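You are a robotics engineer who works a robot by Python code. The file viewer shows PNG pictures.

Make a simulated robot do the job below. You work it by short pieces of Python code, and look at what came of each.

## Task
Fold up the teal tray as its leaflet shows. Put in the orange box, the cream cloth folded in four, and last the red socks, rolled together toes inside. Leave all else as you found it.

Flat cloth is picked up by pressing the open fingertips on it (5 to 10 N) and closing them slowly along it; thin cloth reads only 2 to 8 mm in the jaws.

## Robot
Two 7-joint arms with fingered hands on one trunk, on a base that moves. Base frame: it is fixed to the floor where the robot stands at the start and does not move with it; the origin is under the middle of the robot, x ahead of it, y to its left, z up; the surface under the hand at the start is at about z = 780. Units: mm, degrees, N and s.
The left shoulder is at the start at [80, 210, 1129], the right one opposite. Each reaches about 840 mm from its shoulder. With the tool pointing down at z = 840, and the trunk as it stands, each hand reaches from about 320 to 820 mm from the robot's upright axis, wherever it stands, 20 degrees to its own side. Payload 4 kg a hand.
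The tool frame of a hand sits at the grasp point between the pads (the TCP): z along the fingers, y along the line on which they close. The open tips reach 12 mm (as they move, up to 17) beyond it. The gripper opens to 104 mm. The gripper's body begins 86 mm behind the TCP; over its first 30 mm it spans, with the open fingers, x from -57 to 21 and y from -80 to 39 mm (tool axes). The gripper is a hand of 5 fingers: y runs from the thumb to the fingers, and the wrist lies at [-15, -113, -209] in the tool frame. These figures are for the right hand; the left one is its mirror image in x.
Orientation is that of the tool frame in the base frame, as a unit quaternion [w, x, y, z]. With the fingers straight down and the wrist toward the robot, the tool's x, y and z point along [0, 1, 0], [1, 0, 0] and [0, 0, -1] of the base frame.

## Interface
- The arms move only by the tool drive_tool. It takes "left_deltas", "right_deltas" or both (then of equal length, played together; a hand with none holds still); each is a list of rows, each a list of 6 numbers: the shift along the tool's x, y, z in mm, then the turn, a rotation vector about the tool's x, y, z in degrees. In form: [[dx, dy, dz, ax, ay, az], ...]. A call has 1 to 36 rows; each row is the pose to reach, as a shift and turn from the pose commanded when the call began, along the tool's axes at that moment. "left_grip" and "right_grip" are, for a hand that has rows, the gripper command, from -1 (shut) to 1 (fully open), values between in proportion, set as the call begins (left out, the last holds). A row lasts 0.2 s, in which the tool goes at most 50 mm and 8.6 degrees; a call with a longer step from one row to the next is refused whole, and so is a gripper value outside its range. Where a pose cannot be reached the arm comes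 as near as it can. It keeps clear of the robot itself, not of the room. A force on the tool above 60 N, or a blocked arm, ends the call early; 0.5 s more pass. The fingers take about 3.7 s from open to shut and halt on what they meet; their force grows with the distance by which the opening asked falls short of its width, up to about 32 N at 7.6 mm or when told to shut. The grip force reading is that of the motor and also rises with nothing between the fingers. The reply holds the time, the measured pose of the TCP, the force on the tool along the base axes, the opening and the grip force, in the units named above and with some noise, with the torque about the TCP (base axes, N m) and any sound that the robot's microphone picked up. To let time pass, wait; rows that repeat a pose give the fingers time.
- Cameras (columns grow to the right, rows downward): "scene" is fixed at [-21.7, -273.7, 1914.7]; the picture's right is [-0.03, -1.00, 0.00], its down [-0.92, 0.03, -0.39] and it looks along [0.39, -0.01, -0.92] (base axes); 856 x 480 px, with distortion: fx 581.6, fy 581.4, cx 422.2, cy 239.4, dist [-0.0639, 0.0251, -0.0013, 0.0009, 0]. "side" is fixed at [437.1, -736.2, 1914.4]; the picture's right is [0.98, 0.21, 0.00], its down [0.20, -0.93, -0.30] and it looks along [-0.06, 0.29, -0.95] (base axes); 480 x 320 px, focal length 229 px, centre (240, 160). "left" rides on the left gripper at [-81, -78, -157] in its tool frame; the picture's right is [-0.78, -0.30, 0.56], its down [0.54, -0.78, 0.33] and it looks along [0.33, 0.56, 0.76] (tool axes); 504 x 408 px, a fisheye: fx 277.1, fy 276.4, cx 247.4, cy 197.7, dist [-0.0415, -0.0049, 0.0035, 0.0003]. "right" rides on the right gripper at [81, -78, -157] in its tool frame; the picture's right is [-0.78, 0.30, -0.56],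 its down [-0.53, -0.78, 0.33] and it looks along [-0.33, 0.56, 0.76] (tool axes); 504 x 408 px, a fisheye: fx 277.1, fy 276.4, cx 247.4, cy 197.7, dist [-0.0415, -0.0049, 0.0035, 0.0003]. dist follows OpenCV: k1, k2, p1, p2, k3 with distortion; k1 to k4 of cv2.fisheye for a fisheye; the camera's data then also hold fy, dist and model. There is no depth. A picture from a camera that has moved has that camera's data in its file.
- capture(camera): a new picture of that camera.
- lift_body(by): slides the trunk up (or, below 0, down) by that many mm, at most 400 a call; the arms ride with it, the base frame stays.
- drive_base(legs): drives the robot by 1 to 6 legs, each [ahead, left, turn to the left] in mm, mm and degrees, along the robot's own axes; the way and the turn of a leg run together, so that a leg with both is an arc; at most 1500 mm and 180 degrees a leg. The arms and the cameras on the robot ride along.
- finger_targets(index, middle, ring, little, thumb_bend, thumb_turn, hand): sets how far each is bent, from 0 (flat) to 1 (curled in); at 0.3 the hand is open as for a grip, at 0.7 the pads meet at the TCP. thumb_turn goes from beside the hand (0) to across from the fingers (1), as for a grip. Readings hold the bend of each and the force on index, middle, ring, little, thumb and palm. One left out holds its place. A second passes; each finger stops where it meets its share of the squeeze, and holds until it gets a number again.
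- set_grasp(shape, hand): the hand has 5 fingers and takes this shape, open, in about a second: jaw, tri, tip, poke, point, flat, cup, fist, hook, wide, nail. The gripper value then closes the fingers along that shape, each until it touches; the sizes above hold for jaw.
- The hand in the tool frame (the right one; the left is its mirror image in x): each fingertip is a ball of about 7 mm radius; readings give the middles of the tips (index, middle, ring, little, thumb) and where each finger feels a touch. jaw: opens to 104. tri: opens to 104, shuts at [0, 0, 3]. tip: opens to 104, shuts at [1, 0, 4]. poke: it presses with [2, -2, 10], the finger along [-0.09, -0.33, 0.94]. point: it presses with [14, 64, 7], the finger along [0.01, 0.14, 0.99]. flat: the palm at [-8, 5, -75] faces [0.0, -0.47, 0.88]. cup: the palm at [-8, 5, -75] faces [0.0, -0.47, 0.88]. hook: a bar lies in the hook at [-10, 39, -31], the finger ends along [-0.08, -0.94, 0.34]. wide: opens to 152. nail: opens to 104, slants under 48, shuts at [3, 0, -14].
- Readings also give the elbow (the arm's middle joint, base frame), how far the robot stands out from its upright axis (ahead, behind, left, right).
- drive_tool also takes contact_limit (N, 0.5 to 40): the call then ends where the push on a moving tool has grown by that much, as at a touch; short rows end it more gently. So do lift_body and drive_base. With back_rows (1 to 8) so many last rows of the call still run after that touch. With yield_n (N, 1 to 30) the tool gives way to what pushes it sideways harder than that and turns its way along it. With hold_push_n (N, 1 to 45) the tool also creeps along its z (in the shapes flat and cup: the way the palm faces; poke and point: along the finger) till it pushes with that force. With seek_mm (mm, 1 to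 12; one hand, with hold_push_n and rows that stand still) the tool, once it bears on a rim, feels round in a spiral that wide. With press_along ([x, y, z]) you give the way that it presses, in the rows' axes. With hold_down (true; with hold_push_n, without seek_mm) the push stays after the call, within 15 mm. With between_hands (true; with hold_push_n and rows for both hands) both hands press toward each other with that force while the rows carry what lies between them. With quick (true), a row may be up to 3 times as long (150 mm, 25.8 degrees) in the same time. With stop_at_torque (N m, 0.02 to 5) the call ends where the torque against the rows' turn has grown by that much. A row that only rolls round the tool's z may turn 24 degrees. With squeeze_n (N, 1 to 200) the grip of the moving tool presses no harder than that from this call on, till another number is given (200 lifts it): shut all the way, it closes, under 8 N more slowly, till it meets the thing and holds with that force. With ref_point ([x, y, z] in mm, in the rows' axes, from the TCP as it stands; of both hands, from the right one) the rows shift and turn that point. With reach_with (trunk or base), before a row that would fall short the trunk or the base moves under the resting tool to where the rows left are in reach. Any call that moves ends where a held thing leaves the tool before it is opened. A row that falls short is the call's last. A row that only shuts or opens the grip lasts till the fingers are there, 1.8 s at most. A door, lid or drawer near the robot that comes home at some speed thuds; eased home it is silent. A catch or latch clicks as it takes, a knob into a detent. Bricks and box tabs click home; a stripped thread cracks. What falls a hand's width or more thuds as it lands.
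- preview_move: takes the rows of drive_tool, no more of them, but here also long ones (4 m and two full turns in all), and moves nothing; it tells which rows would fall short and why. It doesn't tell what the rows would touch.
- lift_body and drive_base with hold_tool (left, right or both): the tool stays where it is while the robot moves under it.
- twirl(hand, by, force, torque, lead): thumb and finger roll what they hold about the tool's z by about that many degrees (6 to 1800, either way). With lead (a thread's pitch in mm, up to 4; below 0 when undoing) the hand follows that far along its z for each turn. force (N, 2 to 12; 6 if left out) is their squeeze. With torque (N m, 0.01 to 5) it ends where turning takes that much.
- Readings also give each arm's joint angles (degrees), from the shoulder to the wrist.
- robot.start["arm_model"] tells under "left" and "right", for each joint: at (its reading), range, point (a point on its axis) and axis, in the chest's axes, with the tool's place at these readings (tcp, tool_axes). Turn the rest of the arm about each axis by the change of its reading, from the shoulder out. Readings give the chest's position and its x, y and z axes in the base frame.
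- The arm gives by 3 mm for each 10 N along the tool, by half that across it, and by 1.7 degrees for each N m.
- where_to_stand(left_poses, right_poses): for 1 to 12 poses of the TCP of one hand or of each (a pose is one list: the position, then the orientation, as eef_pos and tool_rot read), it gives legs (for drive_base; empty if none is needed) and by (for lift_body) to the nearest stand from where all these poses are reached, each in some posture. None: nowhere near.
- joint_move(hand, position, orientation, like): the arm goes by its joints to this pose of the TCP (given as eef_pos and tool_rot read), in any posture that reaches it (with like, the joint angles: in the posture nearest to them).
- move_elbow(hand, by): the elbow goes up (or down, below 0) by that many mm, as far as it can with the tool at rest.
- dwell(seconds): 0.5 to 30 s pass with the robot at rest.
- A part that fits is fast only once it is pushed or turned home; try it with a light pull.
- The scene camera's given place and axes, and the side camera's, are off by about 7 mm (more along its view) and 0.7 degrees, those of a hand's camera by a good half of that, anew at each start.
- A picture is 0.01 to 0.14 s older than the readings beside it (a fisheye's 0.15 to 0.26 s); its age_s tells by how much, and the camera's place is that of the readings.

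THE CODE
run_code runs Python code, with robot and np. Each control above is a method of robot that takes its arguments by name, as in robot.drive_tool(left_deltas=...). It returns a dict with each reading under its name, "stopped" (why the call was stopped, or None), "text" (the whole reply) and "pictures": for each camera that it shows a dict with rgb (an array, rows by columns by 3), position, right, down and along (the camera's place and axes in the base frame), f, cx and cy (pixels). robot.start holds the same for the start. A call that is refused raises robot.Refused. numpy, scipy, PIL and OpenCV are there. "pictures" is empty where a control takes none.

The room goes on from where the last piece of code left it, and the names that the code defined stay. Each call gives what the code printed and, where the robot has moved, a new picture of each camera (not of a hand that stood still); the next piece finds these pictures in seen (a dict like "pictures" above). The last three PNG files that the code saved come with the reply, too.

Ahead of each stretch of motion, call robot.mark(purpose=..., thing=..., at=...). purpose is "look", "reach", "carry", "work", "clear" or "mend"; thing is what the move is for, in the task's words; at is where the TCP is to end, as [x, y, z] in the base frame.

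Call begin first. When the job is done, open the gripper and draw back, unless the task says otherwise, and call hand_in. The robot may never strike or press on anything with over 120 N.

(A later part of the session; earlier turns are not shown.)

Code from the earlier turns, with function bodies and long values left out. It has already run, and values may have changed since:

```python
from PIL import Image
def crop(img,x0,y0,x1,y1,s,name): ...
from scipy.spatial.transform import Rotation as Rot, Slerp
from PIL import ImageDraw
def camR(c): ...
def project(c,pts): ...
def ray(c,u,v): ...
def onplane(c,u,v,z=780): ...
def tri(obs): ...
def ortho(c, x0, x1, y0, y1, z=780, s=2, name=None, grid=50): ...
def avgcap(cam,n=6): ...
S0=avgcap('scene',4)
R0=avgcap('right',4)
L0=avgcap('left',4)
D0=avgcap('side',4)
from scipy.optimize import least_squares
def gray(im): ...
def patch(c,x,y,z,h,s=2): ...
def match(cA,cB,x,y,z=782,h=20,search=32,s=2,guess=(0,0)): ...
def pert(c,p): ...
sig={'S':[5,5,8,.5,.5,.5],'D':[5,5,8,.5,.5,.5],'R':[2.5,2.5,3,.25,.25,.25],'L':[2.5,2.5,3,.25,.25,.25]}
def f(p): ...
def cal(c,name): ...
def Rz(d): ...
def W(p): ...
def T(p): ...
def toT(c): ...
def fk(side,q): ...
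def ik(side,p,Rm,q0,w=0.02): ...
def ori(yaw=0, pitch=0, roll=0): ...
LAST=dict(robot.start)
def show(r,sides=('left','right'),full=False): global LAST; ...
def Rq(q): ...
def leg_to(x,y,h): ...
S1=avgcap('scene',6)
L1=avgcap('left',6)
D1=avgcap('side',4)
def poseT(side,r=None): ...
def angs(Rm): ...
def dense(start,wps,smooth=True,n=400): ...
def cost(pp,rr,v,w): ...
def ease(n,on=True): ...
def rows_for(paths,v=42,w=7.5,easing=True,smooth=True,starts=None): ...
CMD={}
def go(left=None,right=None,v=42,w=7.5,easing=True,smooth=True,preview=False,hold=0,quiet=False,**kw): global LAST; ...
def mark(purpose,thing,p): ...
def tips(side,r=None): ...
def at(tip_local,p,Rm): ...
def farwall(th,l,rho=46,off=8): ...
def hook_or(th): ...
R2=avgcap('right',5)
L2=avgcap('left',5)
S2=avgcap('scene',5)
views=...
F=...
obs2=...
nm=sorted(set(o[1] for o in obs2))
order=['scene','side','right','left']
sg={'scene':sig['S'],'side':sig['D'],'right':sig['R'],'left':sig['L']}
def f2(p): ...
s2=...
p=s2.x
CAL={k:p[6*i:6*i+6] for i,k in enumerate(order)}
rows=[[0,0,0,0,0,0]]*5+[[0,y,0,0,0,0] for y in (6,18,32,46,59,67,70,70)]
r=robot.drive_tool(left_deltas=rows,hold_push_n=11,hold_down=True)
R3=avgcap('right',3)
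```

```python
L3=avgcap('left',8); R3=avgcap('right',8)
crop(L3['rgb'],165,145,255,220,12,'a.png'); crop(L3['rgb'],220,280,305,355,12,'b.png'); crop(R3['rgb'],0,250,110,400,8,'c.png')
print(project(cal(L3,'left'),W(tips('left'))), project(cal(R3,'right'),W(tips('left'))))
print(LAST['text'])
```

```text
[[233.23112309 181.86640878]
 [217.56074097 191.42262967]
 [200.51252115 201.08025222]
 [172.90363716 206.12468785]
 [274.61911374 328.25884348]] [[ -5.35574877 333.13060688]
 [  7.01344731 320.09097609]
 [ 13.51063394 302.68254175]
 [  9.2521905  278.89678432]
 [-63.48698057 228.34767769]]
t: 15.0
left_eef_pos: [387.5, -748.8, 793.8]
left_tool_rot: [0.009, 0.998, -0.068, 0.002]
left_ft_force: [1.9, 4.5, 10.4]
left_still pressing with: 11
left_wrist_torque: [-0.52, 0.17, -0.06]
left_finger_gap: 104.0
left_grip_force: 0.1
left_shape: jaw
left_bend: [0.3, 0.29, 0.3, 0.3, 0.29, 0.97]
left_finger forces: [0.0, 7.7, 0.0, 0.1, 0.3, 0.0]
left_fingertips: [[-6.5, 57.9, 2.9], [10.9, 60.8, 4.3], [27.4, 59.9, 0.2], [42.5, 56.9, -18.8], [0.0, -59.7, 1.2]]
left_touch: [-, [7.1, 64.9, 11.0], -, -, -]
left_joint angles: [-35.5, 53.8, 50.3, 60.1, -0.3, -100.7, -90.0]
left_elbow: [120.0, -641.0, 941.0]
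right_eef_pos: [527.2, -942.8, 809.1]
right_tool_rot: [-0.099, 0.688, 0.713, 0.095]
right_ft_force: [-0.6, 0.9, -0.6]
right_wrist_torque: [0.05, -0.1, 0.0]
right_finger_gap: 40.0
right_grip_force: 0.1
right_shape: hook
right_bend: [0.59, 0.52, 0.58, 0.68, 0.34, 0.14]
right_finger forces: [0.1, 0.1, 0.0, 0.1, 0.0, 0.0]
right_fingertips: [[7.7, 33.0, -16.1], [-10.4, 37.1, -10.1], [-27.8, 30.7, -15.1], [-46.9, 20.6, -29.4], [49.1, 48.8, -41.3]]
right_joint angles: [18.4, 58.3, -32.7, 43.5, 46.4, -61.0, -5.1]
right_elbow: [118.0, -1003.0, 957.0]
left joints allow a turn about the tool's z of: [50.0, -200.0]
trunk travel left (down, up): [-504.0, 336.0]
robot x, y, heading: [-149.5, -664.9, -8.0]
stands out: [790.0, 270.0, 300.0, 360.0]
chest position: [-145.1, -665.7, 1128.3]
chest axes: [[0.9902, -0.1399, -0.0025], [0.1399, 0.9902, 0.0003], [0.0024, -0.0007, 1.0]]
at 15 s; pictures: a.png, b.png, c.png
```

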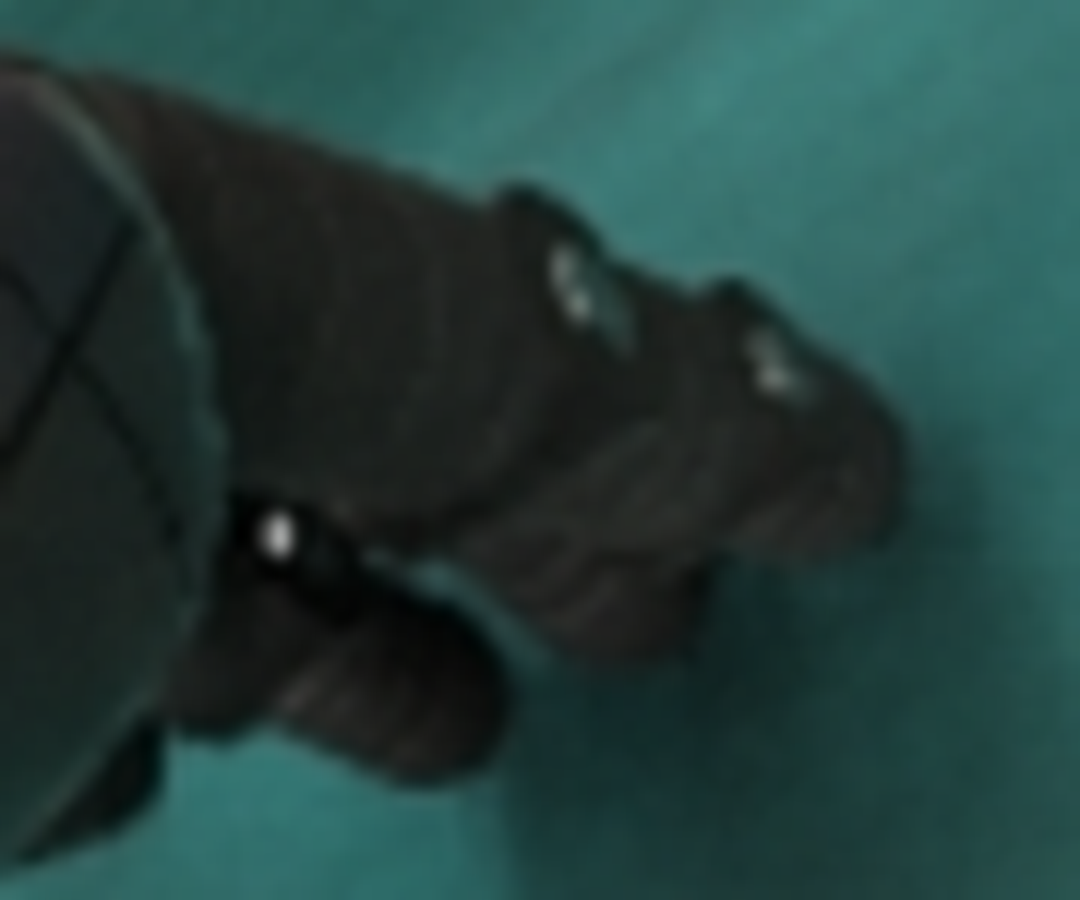

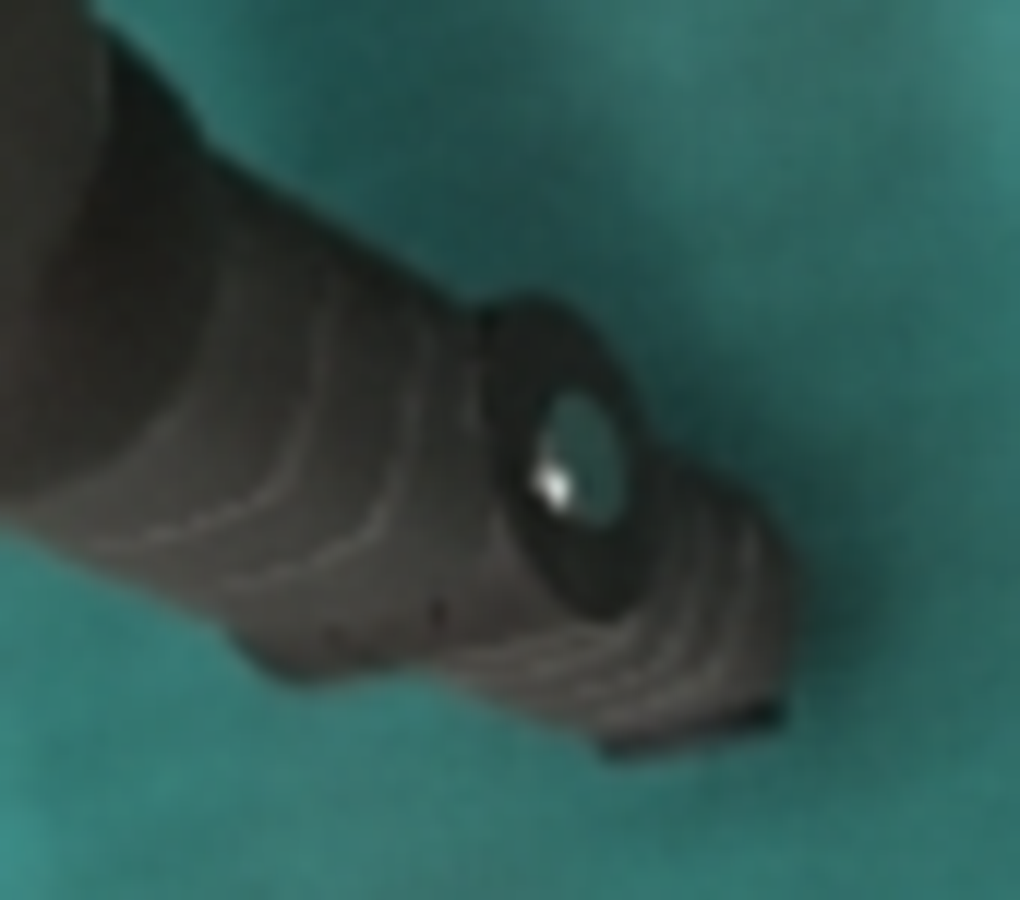

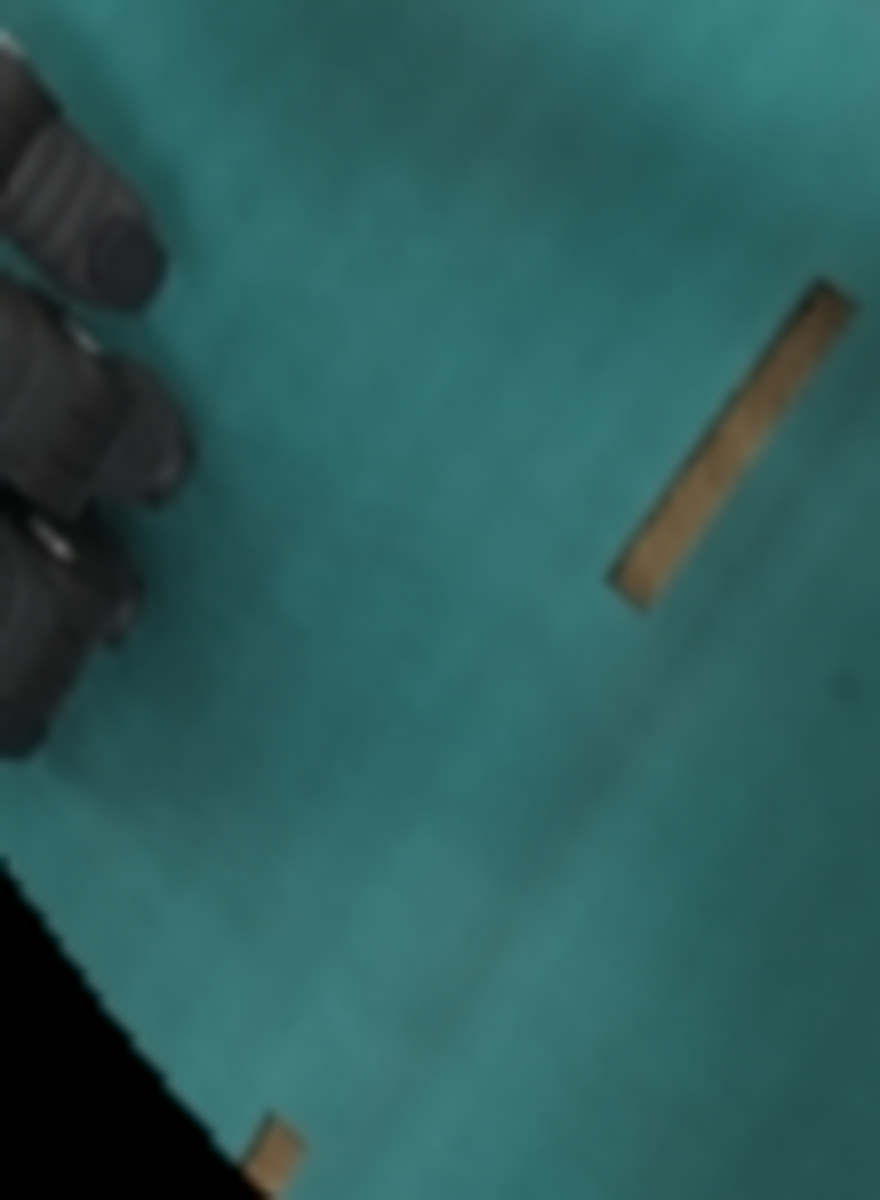

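```python
mark('mend','teal tray: pads instead of nails on the base',(-15,40,0))
r=robot.set_grasp(shape='wide',hand='left'); show(r,('left',)); print(r['left_fingertips'],r['left_bend']); print(tips('left'))
```

```text
t 15.9 stopped: None
left T [-16.4 -39.4   9.1] F [0.1 0.7 4.4] gap 149.1 gf 0.1 ff [0.0, 0.0, 0.0, 0.0, 0.1, 0.0] q [ -36.   54.   50.   60.   -1. -100.  -90.]
[[-6.8, 82.1, -12.8], [11.6, 80.4, -10.7], [27.8, 81.7, -15.0], [45.3, 74.5, -34.9], [0.3, -83.0, -14.4]] [0.15, 0.18, 0.14, 0.02, 0.0, 1.0]
[[ -22.91541048 -121.50003114   22.08764068]
 [  -4.52506562 -119.74357932   19.94986306]
 [  11.68708221 -120.98070594   24.22254141]
 [  29.19988022 -113.68023126   44.07461877]
 [ -16.36010247   43.62562801   23.32239922]]
at 16 s; pictures: scene, left, side
```

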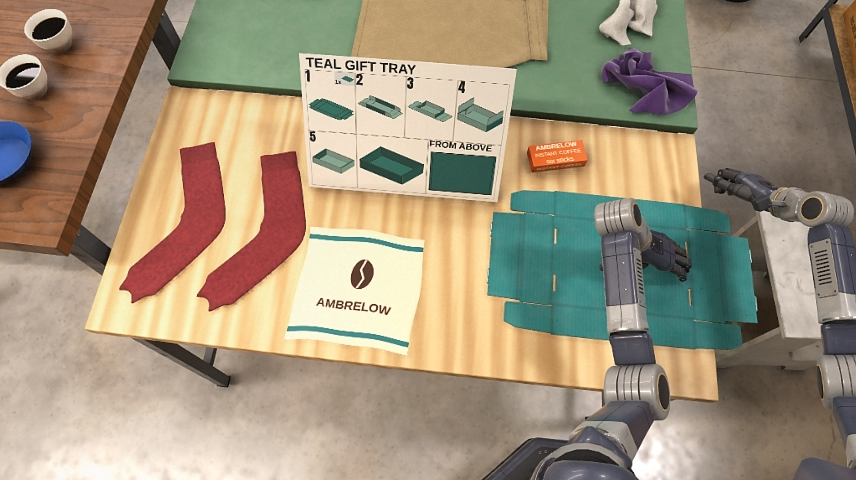

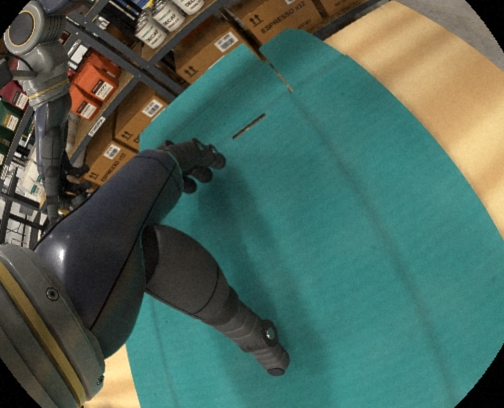

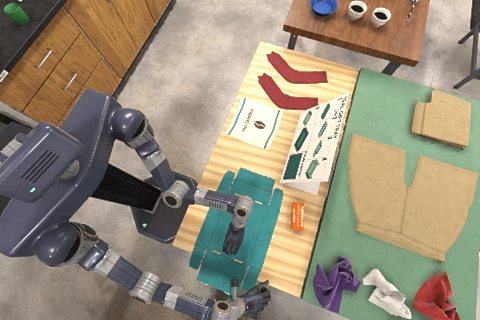

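```python
CMD.pop('left',None)
go(left=[((-15,15,9),ori(-90,0.8)),((-15,40,2),ori(-90,0.8))],quiet=True)
r=robot.drive_tool(left_deltas=[[0,0,0,0,0,0]]*5,hold_push_n=12,hold_down=True); show(r,('left',)); CMD.pop('left',None)
print(r['left_fingertips'],r.get('left_touch')); print(tips('left'))
```

```text
t 19.0 stopped: None
left T [-13.6  39.8  -4.4] F [ 1.1 -0.4  6.9] gap 151.9 gf 0.1 ff [0.0, 2.7, 0.0, 0.0, 3.2, 0.1] q [ -26.   51.   49.   61.    1. -105.  -98.]
left joints allow a turn about the tool's z of: [60.0, -230.0]
[[-5.7, 82.0, -15.4], [11.8, 83.6, -13.6], [27.6, 82.6, -16.6], [45.3, 77.8, -38.5], [0.6, -83.6, -15.2]] [None, [7.8, 87.7, -6.7], None, None, [0.2, -83.8, -9.0]]
[[-19.45482986 -41.99974693  12.11534421]
 [ -1.95088859 -43.63839957  10.38998699]
 [ 13.8409337  -42.60956218  13.4231112 ]
 [ 31.47961346 -37.52119613  35.30747793]
 [-13.01579341 123.57658692   9.64421499]]
at 19 s; pictures: scene, left, side
```

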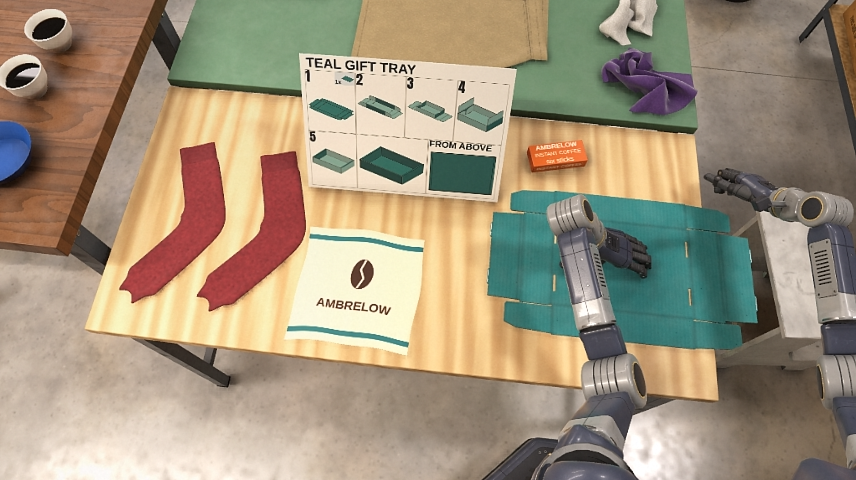

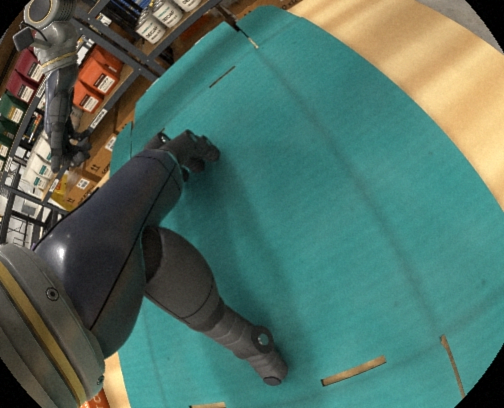

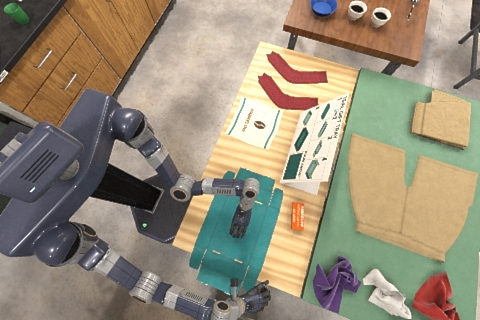

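```python
mark('work','teal tray: slide its end over the table edge',(-15,-30,0))
rows=[[0,0,0,-1.5,0,0],[0,0,0,-1.8,0,0]]+[[0,y,0,-1.8,0,0] for y in (5,16,30,44,57,66,70)]+[[0,70,0,0,0,0],[0,70,0,0.8,0,0],[0,70,0,0.8,0,0]]
r=robot.drive_tool(left_deltas=rows,hold_push_n=11,hold_down=True); show(r,('left',)); print(r.get('left_touch')); print(tips('left'))
R3=avgcap('right',3)
ortho(toT(cal(R3,'right')),-60,240,-370,30,3,2.5,'a.png',20)
ortho(toT(cal(avgcap('scene',3),'scene')),-200,200,-380,280,3,2,'b.png',20)
```

```text
t 21.7 stopped: None
left T [-13.7 -29.3  -4.4] F [-2.2  6.3 12.1] gap 151.9 gf 0.1 ff [0.0, 6.4, 0.0, 0.1, 3.2, 0.0] q [-33.  52.  48.  58.   2. -99. -91.]
left joints allow a turn about the tool's z of: [50.0, -200.0]
[None, [8.0, 88.7, -8.5], None, None, [-0.8, -83.3, -8.8]]
[[ -19.53259527 -112.29638581   11.35324476]
 [  -4.02304006 -113.25399828   10.46629743]
 [  14.05410026 -111.66870692   13.17255853]
 [  31.59102531 -106.60087423   35.14329661]
 [ -13.48135671   54.41909565   10.00389169]]
at 22 s; pictures: scene, left, side, a.png, b.png
```

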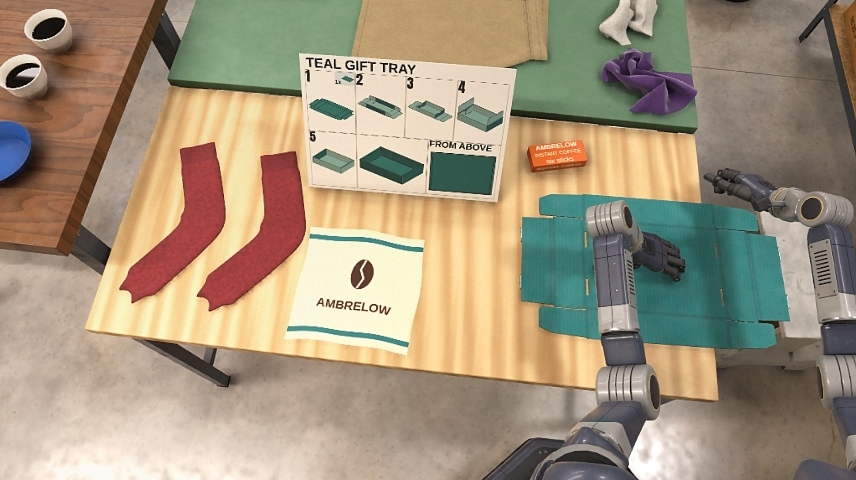

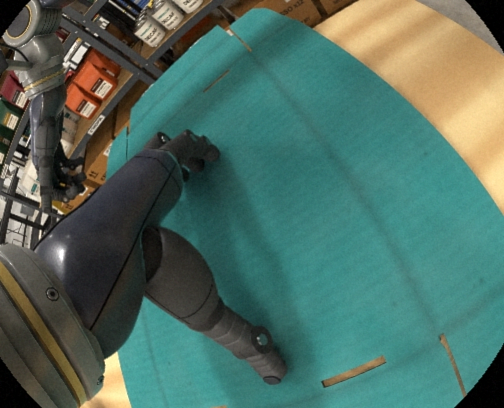

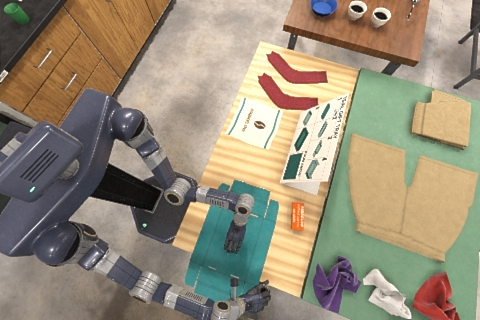

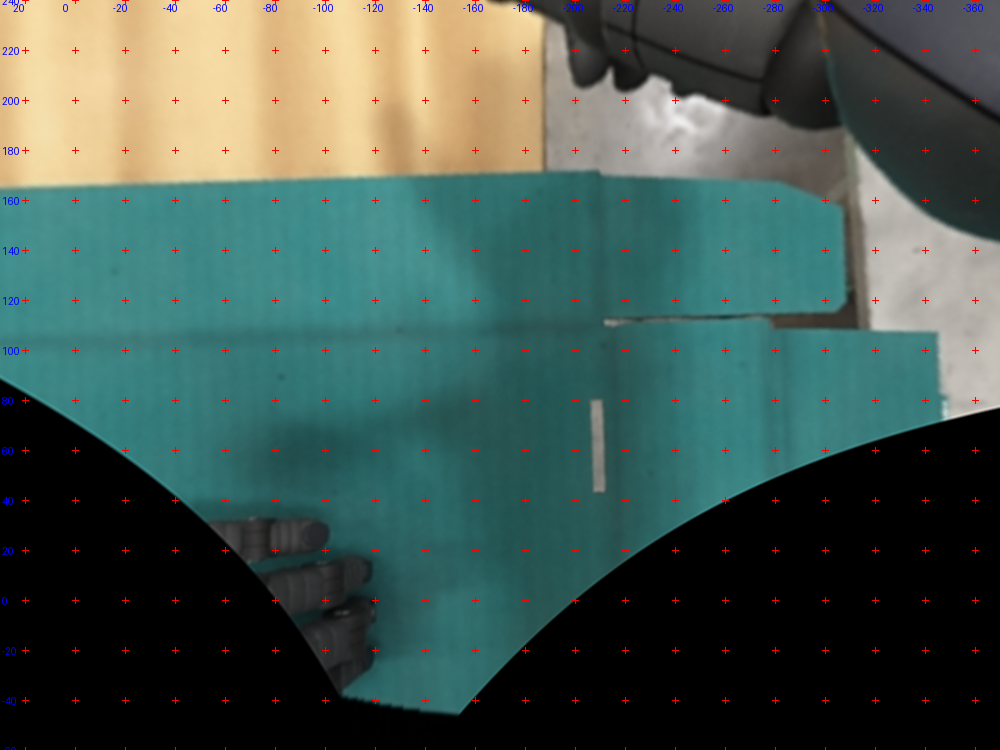

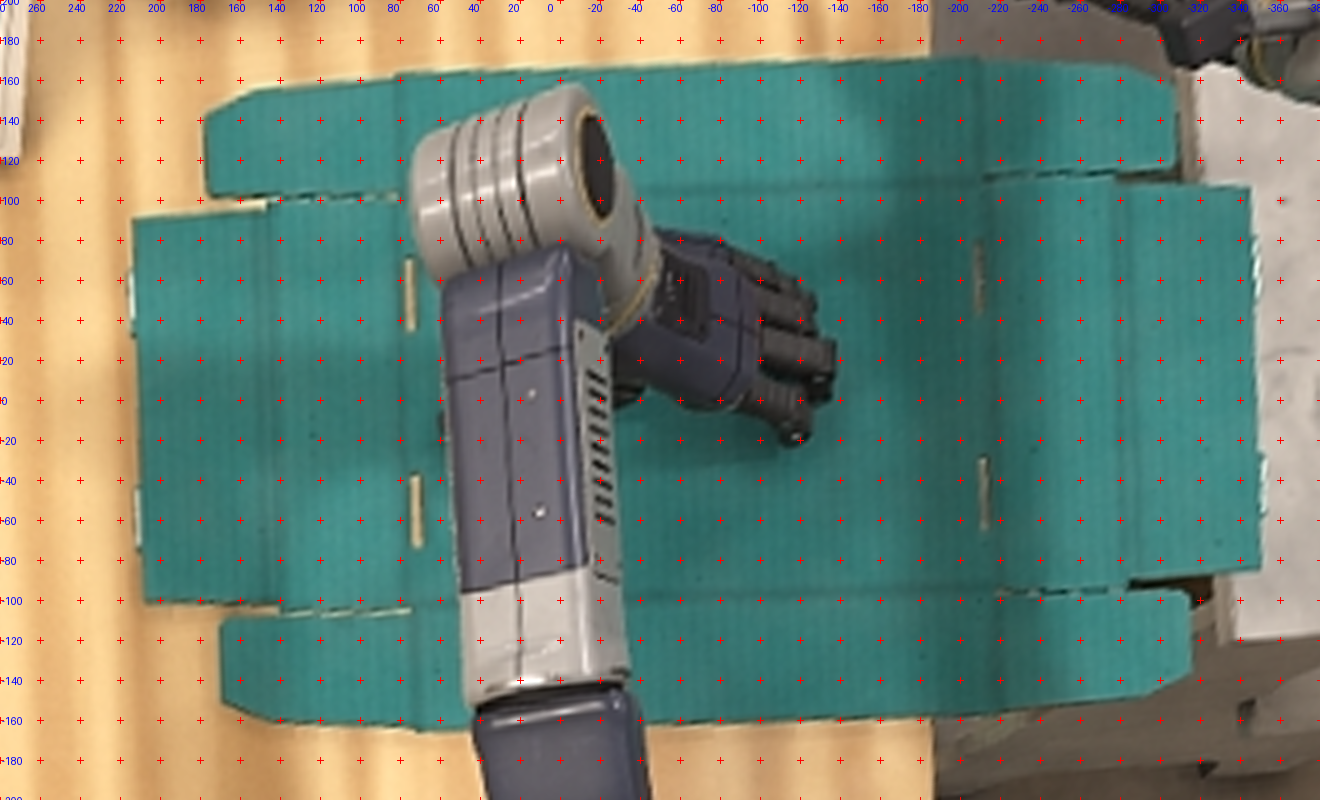

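```python
BC=np.array([3.5,-68.5,3.]); BA=1.8
def B(p): return BC+Rz(BA)@np.array(p,float)
def Bi(p): return (np.array(p,float)-BC)@Rz(BA)
HOOK=np.array(LAST['right_fingertips'])
def wallpt(th,l,rho=46,off=8,sg=1):
    t=np.radians(th); return B([sg*(101.5+rho*np.cos(t)+off*np.sin(t)),l,rho*np.sin(t)-off*np.cos(t)])
def hook_or(th): return ori(BA+np.interp(th,[0,20,60,90,130],[6,8,14,15,11]),0,np.interp(th,[0,40,90,130],[18,16,7,0]))
o=hook_or(0)
mark('reach','teal tray, far long wall',B((148,-139,-17)))
w=[at(HOOK[0],B((187,-140,20)),o),at(HOOK[0],B((186,-140,-14)),o),at(HOOK[0],B((172,-139.5,-19)),o),at(HOOK[0],B((148,-139,-19)),o)]
r=go(right=w,v=22); print(np.round(tips('right'),1))
mark('work','teal tray, far long wall',wallpt(30,-135))
w=[at(HOOK[0],wallpt(th,l),hook_or(th)) for th,l in((0,-139),(15,-139),(30,-134))]
r=go(right=w,v=12,quiet=True); show(r); print(np.round(tips('right'),1), r.get('right_touch'))
```

```text
t 23.3 stopped: None
right T [ 122.9 -208.6  -32. ] F [ 1.7 -1.1  0. ] gap 40.0 gf 0.0 ff [3.6, 0.0, 0.0, 0.0, 0.0, 0.0] q [ 21.  49. -34.  48.  46. -56.  -4.]
right joints allow a turn about the tool's z of: [90.0, -40.0]
[[ 157.4 -201.8  -14.3]
 [ 161.4 -216.5  -25.6]
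 [ 157.5 -235.3  -26.3]
 [ 150.5 -259.   -18.7]
 [ 166.7 -168.5   22.5]]
t 24.8 stopped: None
left T [-14.9 -31.9  -0.5] F [-2.5  1.1 13. ] gap 151.9 gf 0.0 ff [0.1, 7.9, 0.0, 0.0, 3.1, 0.1] q [ -34.   52.   48.   59.    2. -100.  -91.]
right T [ 119.4 -209.3   -0.3] F [ 4.6 -4.5 -5.4] gap 40.0 gf 0.1 ff [7.1, 0.0, 0.0, 0.0, 0.0, 0.0] q [ 22.  51. -34.  51.  45. -62.  -4.]
right joints allow a turn about the tool's z of: [90.0, -40.0]
[[ 152.9 -199.3   16.9]
 [ 158.3 -214.9    5.9]
 [ 155.4 -233.9    5.9]
 [ 149.8 -257.7   14.4]
 [ 161.5 -165.2   52.4]] [[10.7, 44.5, -25.7], None, None, None, None]
at 25 s; pictures: scene, right, left, side
```

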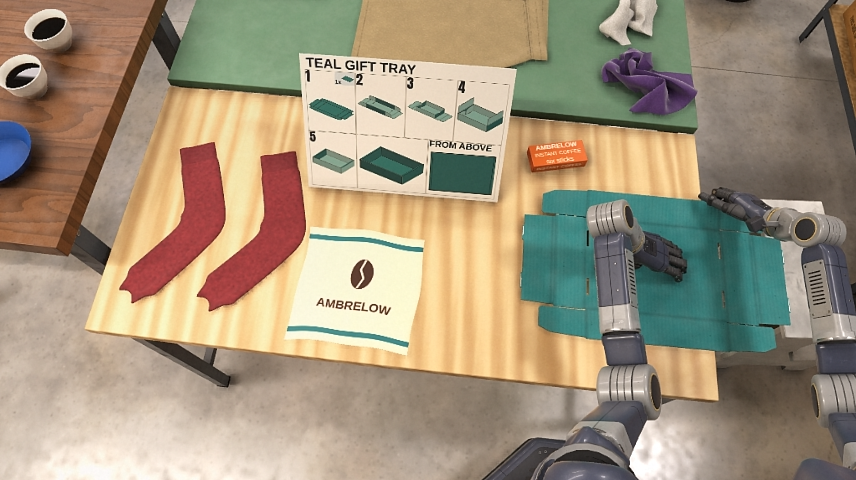

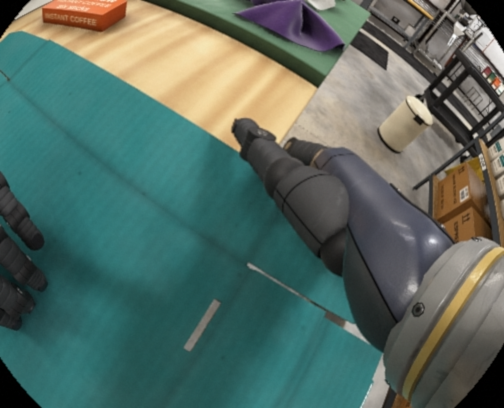

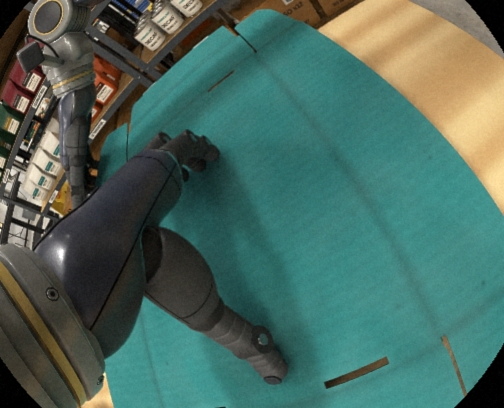

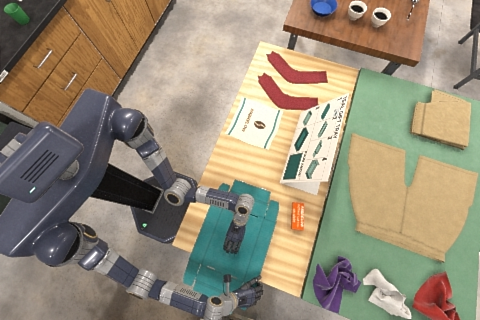

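```python
def snap(n=4,cams=('scene','right','left')):
    global V
    V={k:toT(cal(avgcap(k,n),k)) for k in cams}; return V
snap()
crop(V['scene']['rgb'],510,170,800,360,4.5,'a.png'); crop(V['right']['rgb'],0,0,400,408,2.5,'b.png'); crop(V['left']['rgb'],50,0,350,260,4,'c.png')
print(LAST['left_touch'],tips('left'))
```

```text
[None, [14.4, 88.1, -6.9], None, None, [0.4, -83.7, -8.8]] [[ -21.88918272 -114.70032723   15.71769879]
 [  -6.39490329 -115.67407145   15.37255089]
 [  11.69845342 -114.535904     17.61866262]
 [  29.25112509 -109.58826824   39.60421737]
 [ -13.48120281   51.90254535   13.42015202]]
at 25 s; pictures: a.png, b.png, c.png
```

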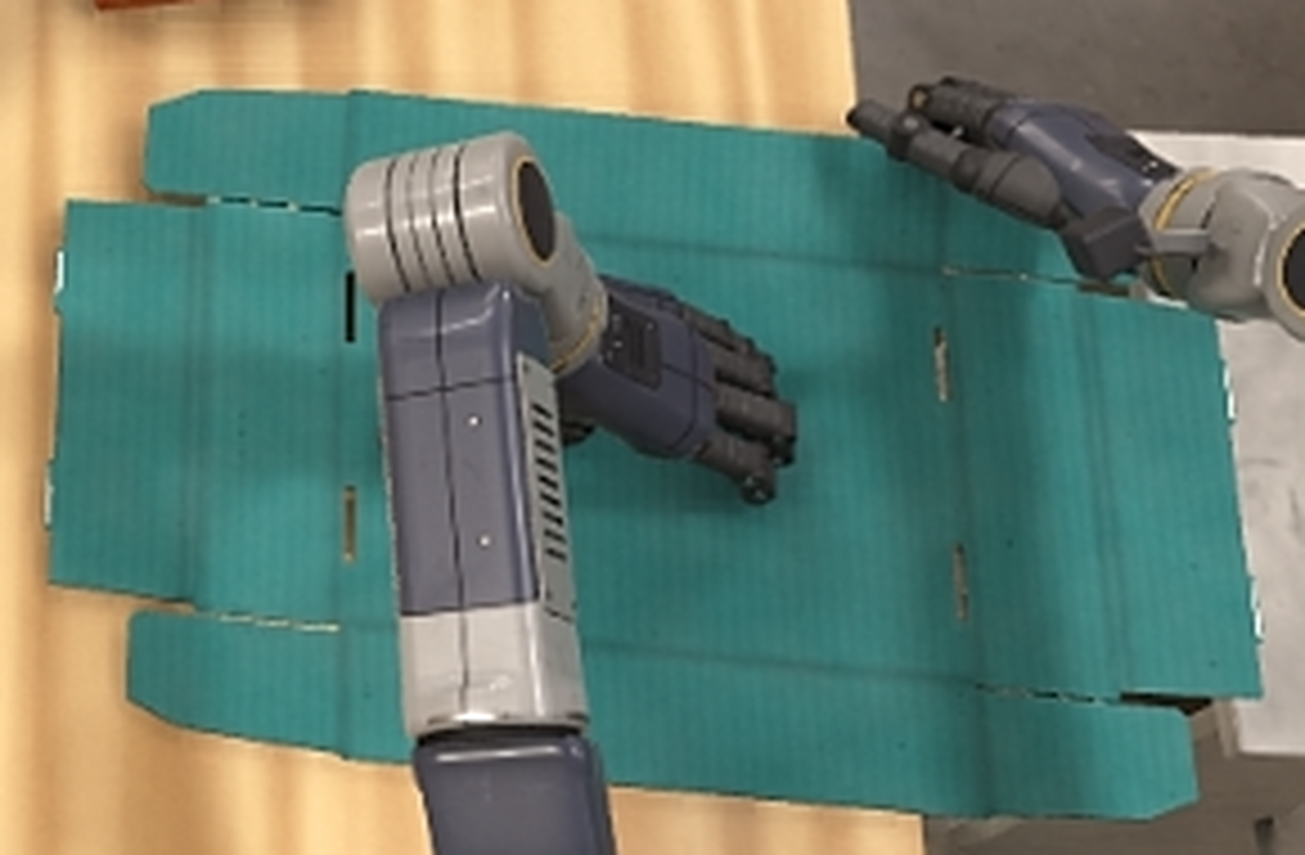

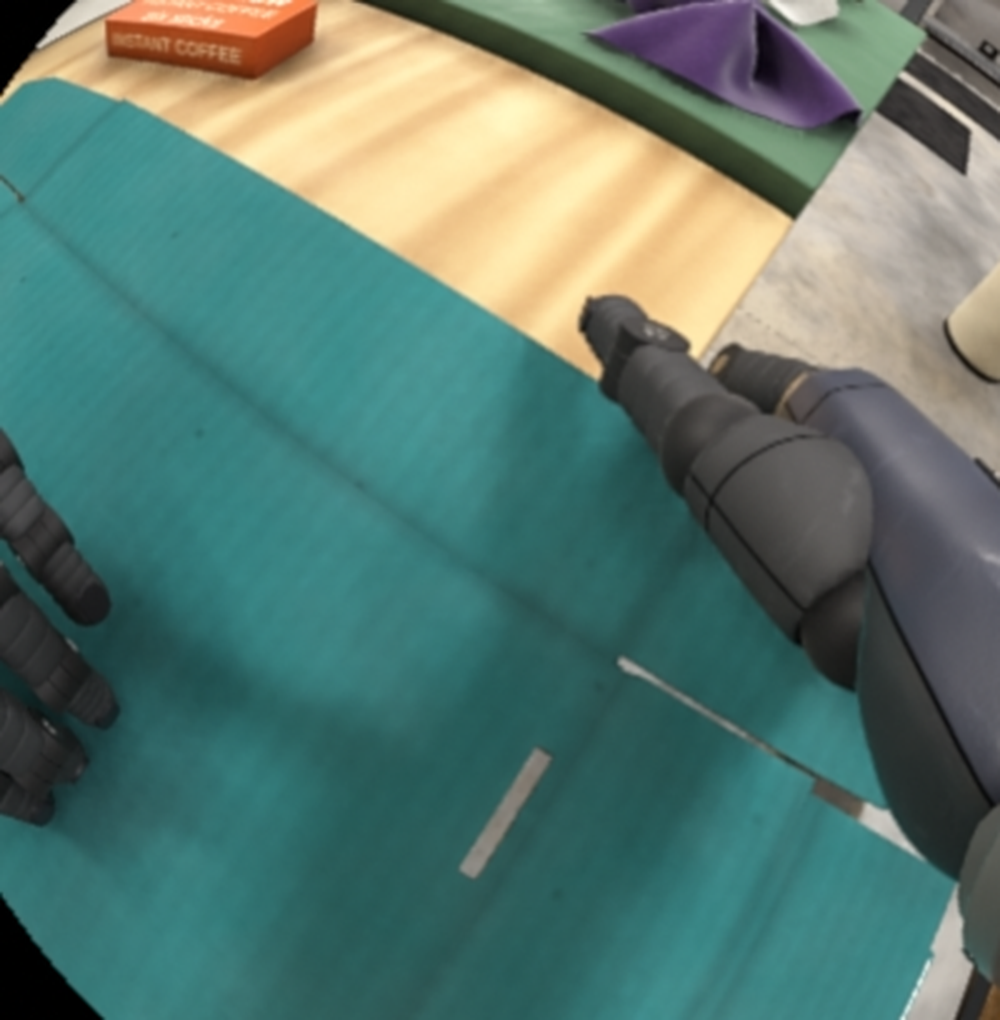

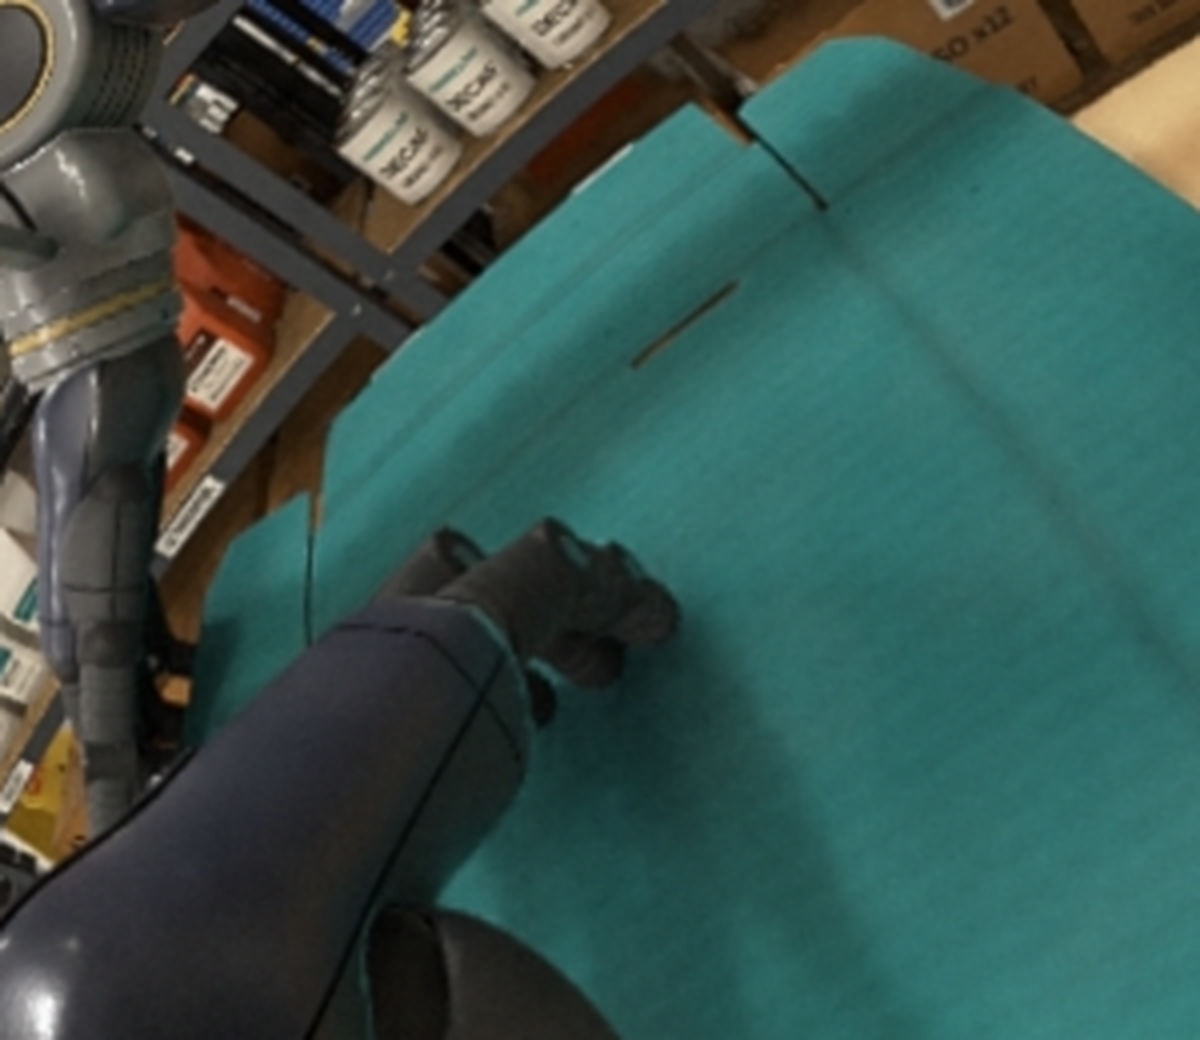

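```python
HW,HL=101.5,147.5
KEYS=['a','l','z','yaw','roll','pitch','wF','wN','eFR','eFL','eNR','eNL','oR','tR','iR','oL','tL','iL']
def model(s):
    Rb=Rz(s['yaw'])@Rot.from_euler('yx',[-s['roll'],s['pitch']],degrees=True).as_matrix(); c=np.array([s['a'],s['l'],s['z']])
    pts={};polys={}
    def add(n,p): pts[n]=c+Rb@np.array(p,float)
    for sa,A in((1,'F'),(-1,'N')):
        t=np.radians(s['w'+A]); u=np.array([sa*np.cos(t),0,np.sin(t)]); nrm=np.array([-sa*np.sin(t),0,np.cos(t)]); h=np.array([sa*HW,0,0])
        for sl,Lr in((1,'L'),(-1,'R')):
            add('c'+A+Lr,[sa*(HW+1),sl*146,0]); add('s'+A+Lr+'o',[sa*72,sl*141.5,0]); add('s'+A+Lr+'i',[sa*36,sl*141.5,0]); add('s'+A+Lr,[sa*54,sl*141.5,0])
            add('w'+A+Lr,h+u*62.5+[0,sl*145,0]); add('h'+A+Lr,h+[0,sl*145,0])
            e=np.radians(s['e'+A+Lr]); d=np.array([0,sl*np.cos(e),0])+nrm*np.sin(e); h2=h+[0,sl*145,0]
            for k,(x,y) in enumerate([(0,3),(94,3.5),(97,6),(97,45),(73,56),(0,60.5)]): add('e'+A+Lr+str(k),h2+d*x+u*y)
            polys['e'+A+Lr]=['e'+A+Lr+str(k) for k in range(6)]
        polys['w'+A]=['h'+A+'L','w'+A+'L','w'+A+'R','h'+A+'R']
    for sl,Lr in((1,'L'),(-1,'R')):
        p=np.array([0,sl*HL,0.]); an=0
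        def dv(an): return np.array([0,sl*np.cos(np.radians(an)),np.sin(np.radians(an))])
        p1=p+64*dv(s['o'+Lr]); p2=p1+6.5*dv(s['o'+Lr]+s['t'+Lr]); d3=dv(s['o'+Lr]+s['t'+Lr]+s['i'+Lr]); p3=p2+61*d3
        for sa,A in((1,'F'),(-1,'N')):
            add('b'+A+Lr,p+[sa*102.5,0,0]); add('o'+A+Lr,p1+[sa*102.5,0,0]); add('t'+A+Lr,p2+[sa*98.5,0,0]); add('i'+A+Lr,p3+[sa*95.5,0,0]); add('tab'+A+Lr,p3+2*d3+[sa*54,0,0])
        polys['o'+Lr]=['bF'+Lr,'oF'+Lr,'oN'+Lr,'bN'+Lr]; polys['i'+Lr]=['tF'+Lr,'iF'+Lr,'iN'+Lr,'tN'+Lr]
    for k in('sFL','sFR','sNL','sNR'): polys[k]=[k+'o',k+'i']
    return pts,polys
def fit(s,picks,free,prior=0.002):
    def f(x):
        ss=dict(s,**dict(zip(free,x))); pts,_=model(ss)
        return np.r_[np.concatenate([(project(V[c],pts[n])[0]-uv)*(1 if c!='scene' else 1.3) for c,n,uv in picks]),prior*(x-np.array([s[k] for k in free]))]
    so=least_squares(f,np.array([s[k] for k in free],float),loss='soft_l1'); ss=dict(s,**dict(zip(free,so.x)))
    print({k:round(float(ss[k]),1) for k in free},'res',np.round(np.linalg.norm(so.fun[:2*len(picks)].reshape(-1,2),axis=1),1)); return ss
def overlay(s,cam,box,sc,name,lines=True):
    c=V[cam]; x0,y0,x1,y1=box; im=Image.fromarray(c['rgb'][y0:y1,x0:x1]).resize((int((x1-x0)*sc),int((y1-y0)*sc)),Image.LANCZOS); d=ImageDraw.Draw(im)
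    pts,polys=model(s)
    if lines:
      for k,pl in polys.items():
        for i in range(len(pl)):
            a,b=pts[pl[i]],pts[pl[(i+1)%len(pl)]]; uv=(project(c,np.linspace(a,b,10))+0.5-[x0,y0])*sc
            d.line([tuple(x) for x in uv],fill={'w':(255,0,0),'e':(255,255,0),'o':(255,0,255),'i':(255,255,255),'s':(255,128,0)}[k[0]],width=1)
    im.save(name)
def px(box,sc): return lambda x,y: np.array([box[0]+x/sc-0.5,box[1]+y/sc-0.5])
ST=dict.fromkeys(KEYS,0.); ST.update(a=3.5,l=-68.5,z=3.5,yaw=1.8)
s_=px((510,170),4.5); r_=px((0,0),2.5); l_=px((50,0),4)
picks=[('scene','wFL',s_(350,90)),('scene','iFL',s_(67,200)),('scene','iNL',s_(49,581)),('scene','sFL',s_(350,305)),('scene','sNL',s_(350,523)),('scene','sFR',s_(940,364)),('scene','sNR',s_(961,582)),('scene','iNR',s_(1262,696)),('scene','eFL4',s_(200,90)),('scene','wNL',s_(341,759)),('scene','eNR3',s_(1197,798)),
('right','wFL',r_(122,99)),('right','cFR',r_(620,661)),('right','sFRo',r_(543,752)),('right','sFRi',r_(468,874)),('right','cFL',r_(23,202)),('right','iFR',r_(957,882)),('right','eFL4',r_(58,77)),
('left','cNR',l_(826,210)),('left','sNRo',l_(736,284)),('left','sNRi',l_(634,365)),('left','iNR',l_(692,102)),('left','iFR',l_(330,428)),('left','wNR',l_(1027,88))]
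ST=fit(ST,picks,['a','l','z','yaw','roll','pitch','wF','wN','oL','oR'])
pp,Rr_=poseT('right'); print('contact',pp+Rr_@np.array(LAST['right_touch'][0]), model(ST)[0]['wFR'],model(ST)[0]['hFR'],model(ST)[0]['hNR'],model(ST)[0]['hNL'])
overlay(ST,'right',(0,0,400,408),2.5,'b.png')
```

```text
{'a': 0.5, 'l': -69.9, 'z': 7.3, 'yaw': 0.4, 'roll': 2.5, 'pitch': -0.4, 'wF': 14.1, 'wN': 0.1, 'oL': 0.6, 'oR': -0.9} res [0.5 0.1 0.2 0.8 0.3 0.5 0.5 0.4 0.4 0.4 0.5 1.  0.5 0.1 1.  0.1 0.3 0.9
 0.8 0.5 0.3 0.4 1.3 5.3]
contact [ 162.92684328 -197.9146118    26.71395986] [ 162.89835472 -213.51825297   30.48761598] [ 102.98426395 -214.10295716   12.70532567] [ -99.82040666 -215.71387463    3.94915522] [-102.03416718   74.27024336    1.87296146]
at 25 s; pictures: b.png
```

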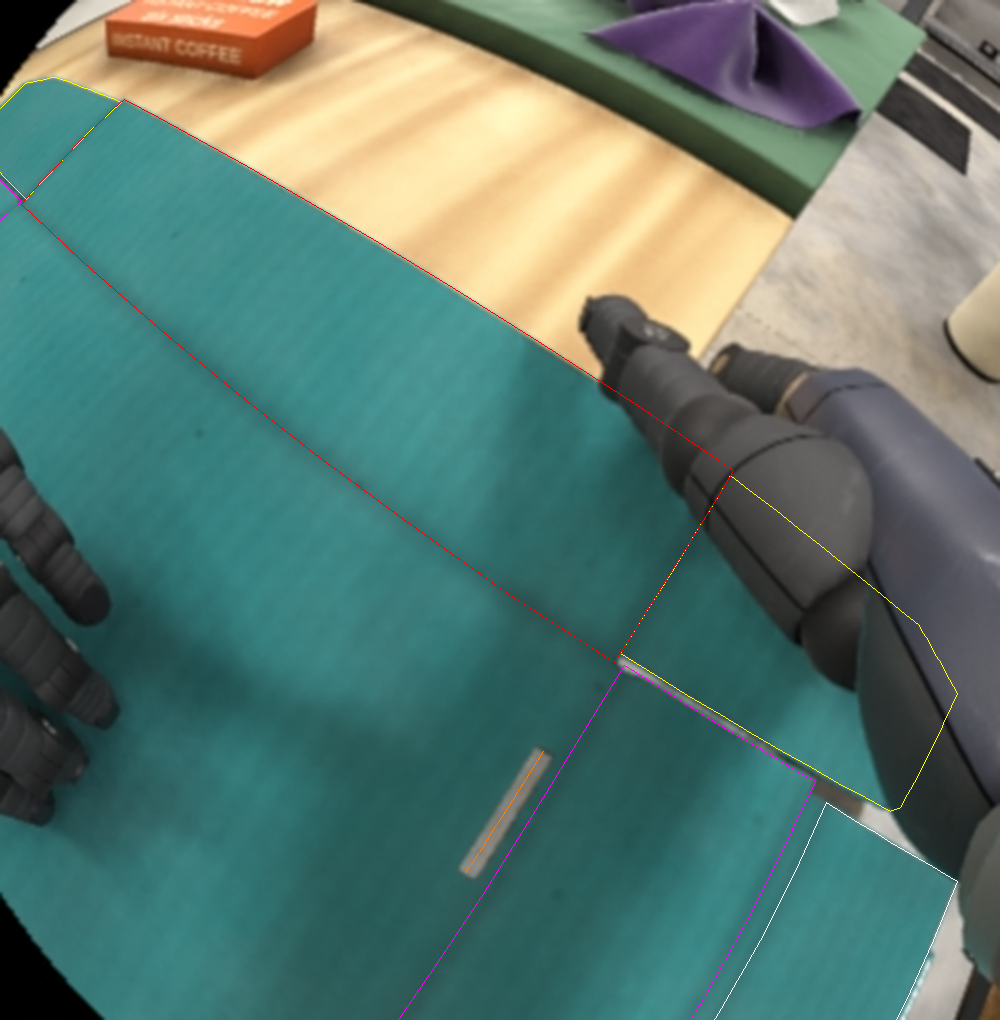

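```python
r=robot.drive_tool(left_deltas=[[0,0,0,0,0,0]]*4,hold_push_n=22,hold_down=True); show(r); print(r['left_touch'],r['right_touch'])
BC=np.array([0.5,-69.9,3.]); BA=0.4
mark('work','teal tray, far long wall',wallpt(60,-85))
w=[at(HOOK[0],wallpt(th,l,rho=48),hook_or(th)) for th,l in((38,-120),(50,-100),(62,-85))]
r=go(right=w,v=14,quiet=True); show(r); print(np.round(tips('right'),1), r.get('right_touch'))
```

```text
t 25.8 stopped: None
left T [-14.9 -31.6  -3.1] F [-6.4  2.4 21.5] gap 151.9 gf 0.0 ff [0.1, 12.0, 0.0, 0.0, 5.1, 0.1] q [-33.  52.  48.  59.   3. -99. -91.]
right T [ 118.7 -208.7   -1.2] F [ 4.7 -3.4 -6.9] gap 39.9 gf 0.1 ff [8.4, 0.0, 0.1, 0.1, 0.0, 0.0] q [ 22.  51. -34.  51.  45. -62.  -5.]
left joints allow a turn about the tool's z of: [50.0, -190.0]
[None, [10.8, 87.7, -7.5], None, None, [0.0, -83.7, -10.4]] [[12.1, 43.8, -26.3], None, None, None, None]
t 27.2 stopped: None
left T [-15.  -31.8  -4. ] F [-6.6  4.6 20.1] gap 151.8 gf 0.1 ff [0.0, 11.6, 0.0, 0.1, 4.6, 0.1] q [-33.  52.  48.  58.   3. -99. -91.]
right T [ 100.  -168.6   22.3] F [ 4.8 -3.3 -6.3] gap 40.0 gf 0.1 ff [6.9, 0.1, 0.0, 0.7, 0.0, 0.1] q [ 20.  50. -37.  62.  39. -66.   2.]
right joints allow a turn about the tool's z of: [100.0, -60.0]
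[[ 130.9 -155.8   39. ]
 [ 139.  -171.7   29.7]
 [ 137.  -190.8   31. ]
 [ 133.4 -214.1   42. ]
 [ 138.5 -118.7   72.6]] [[10.3, 29.8, -18.3], None, None, [-44.7, 16.6, -31.5], None]
at 27 s; pictures: scene, right, left, side
```

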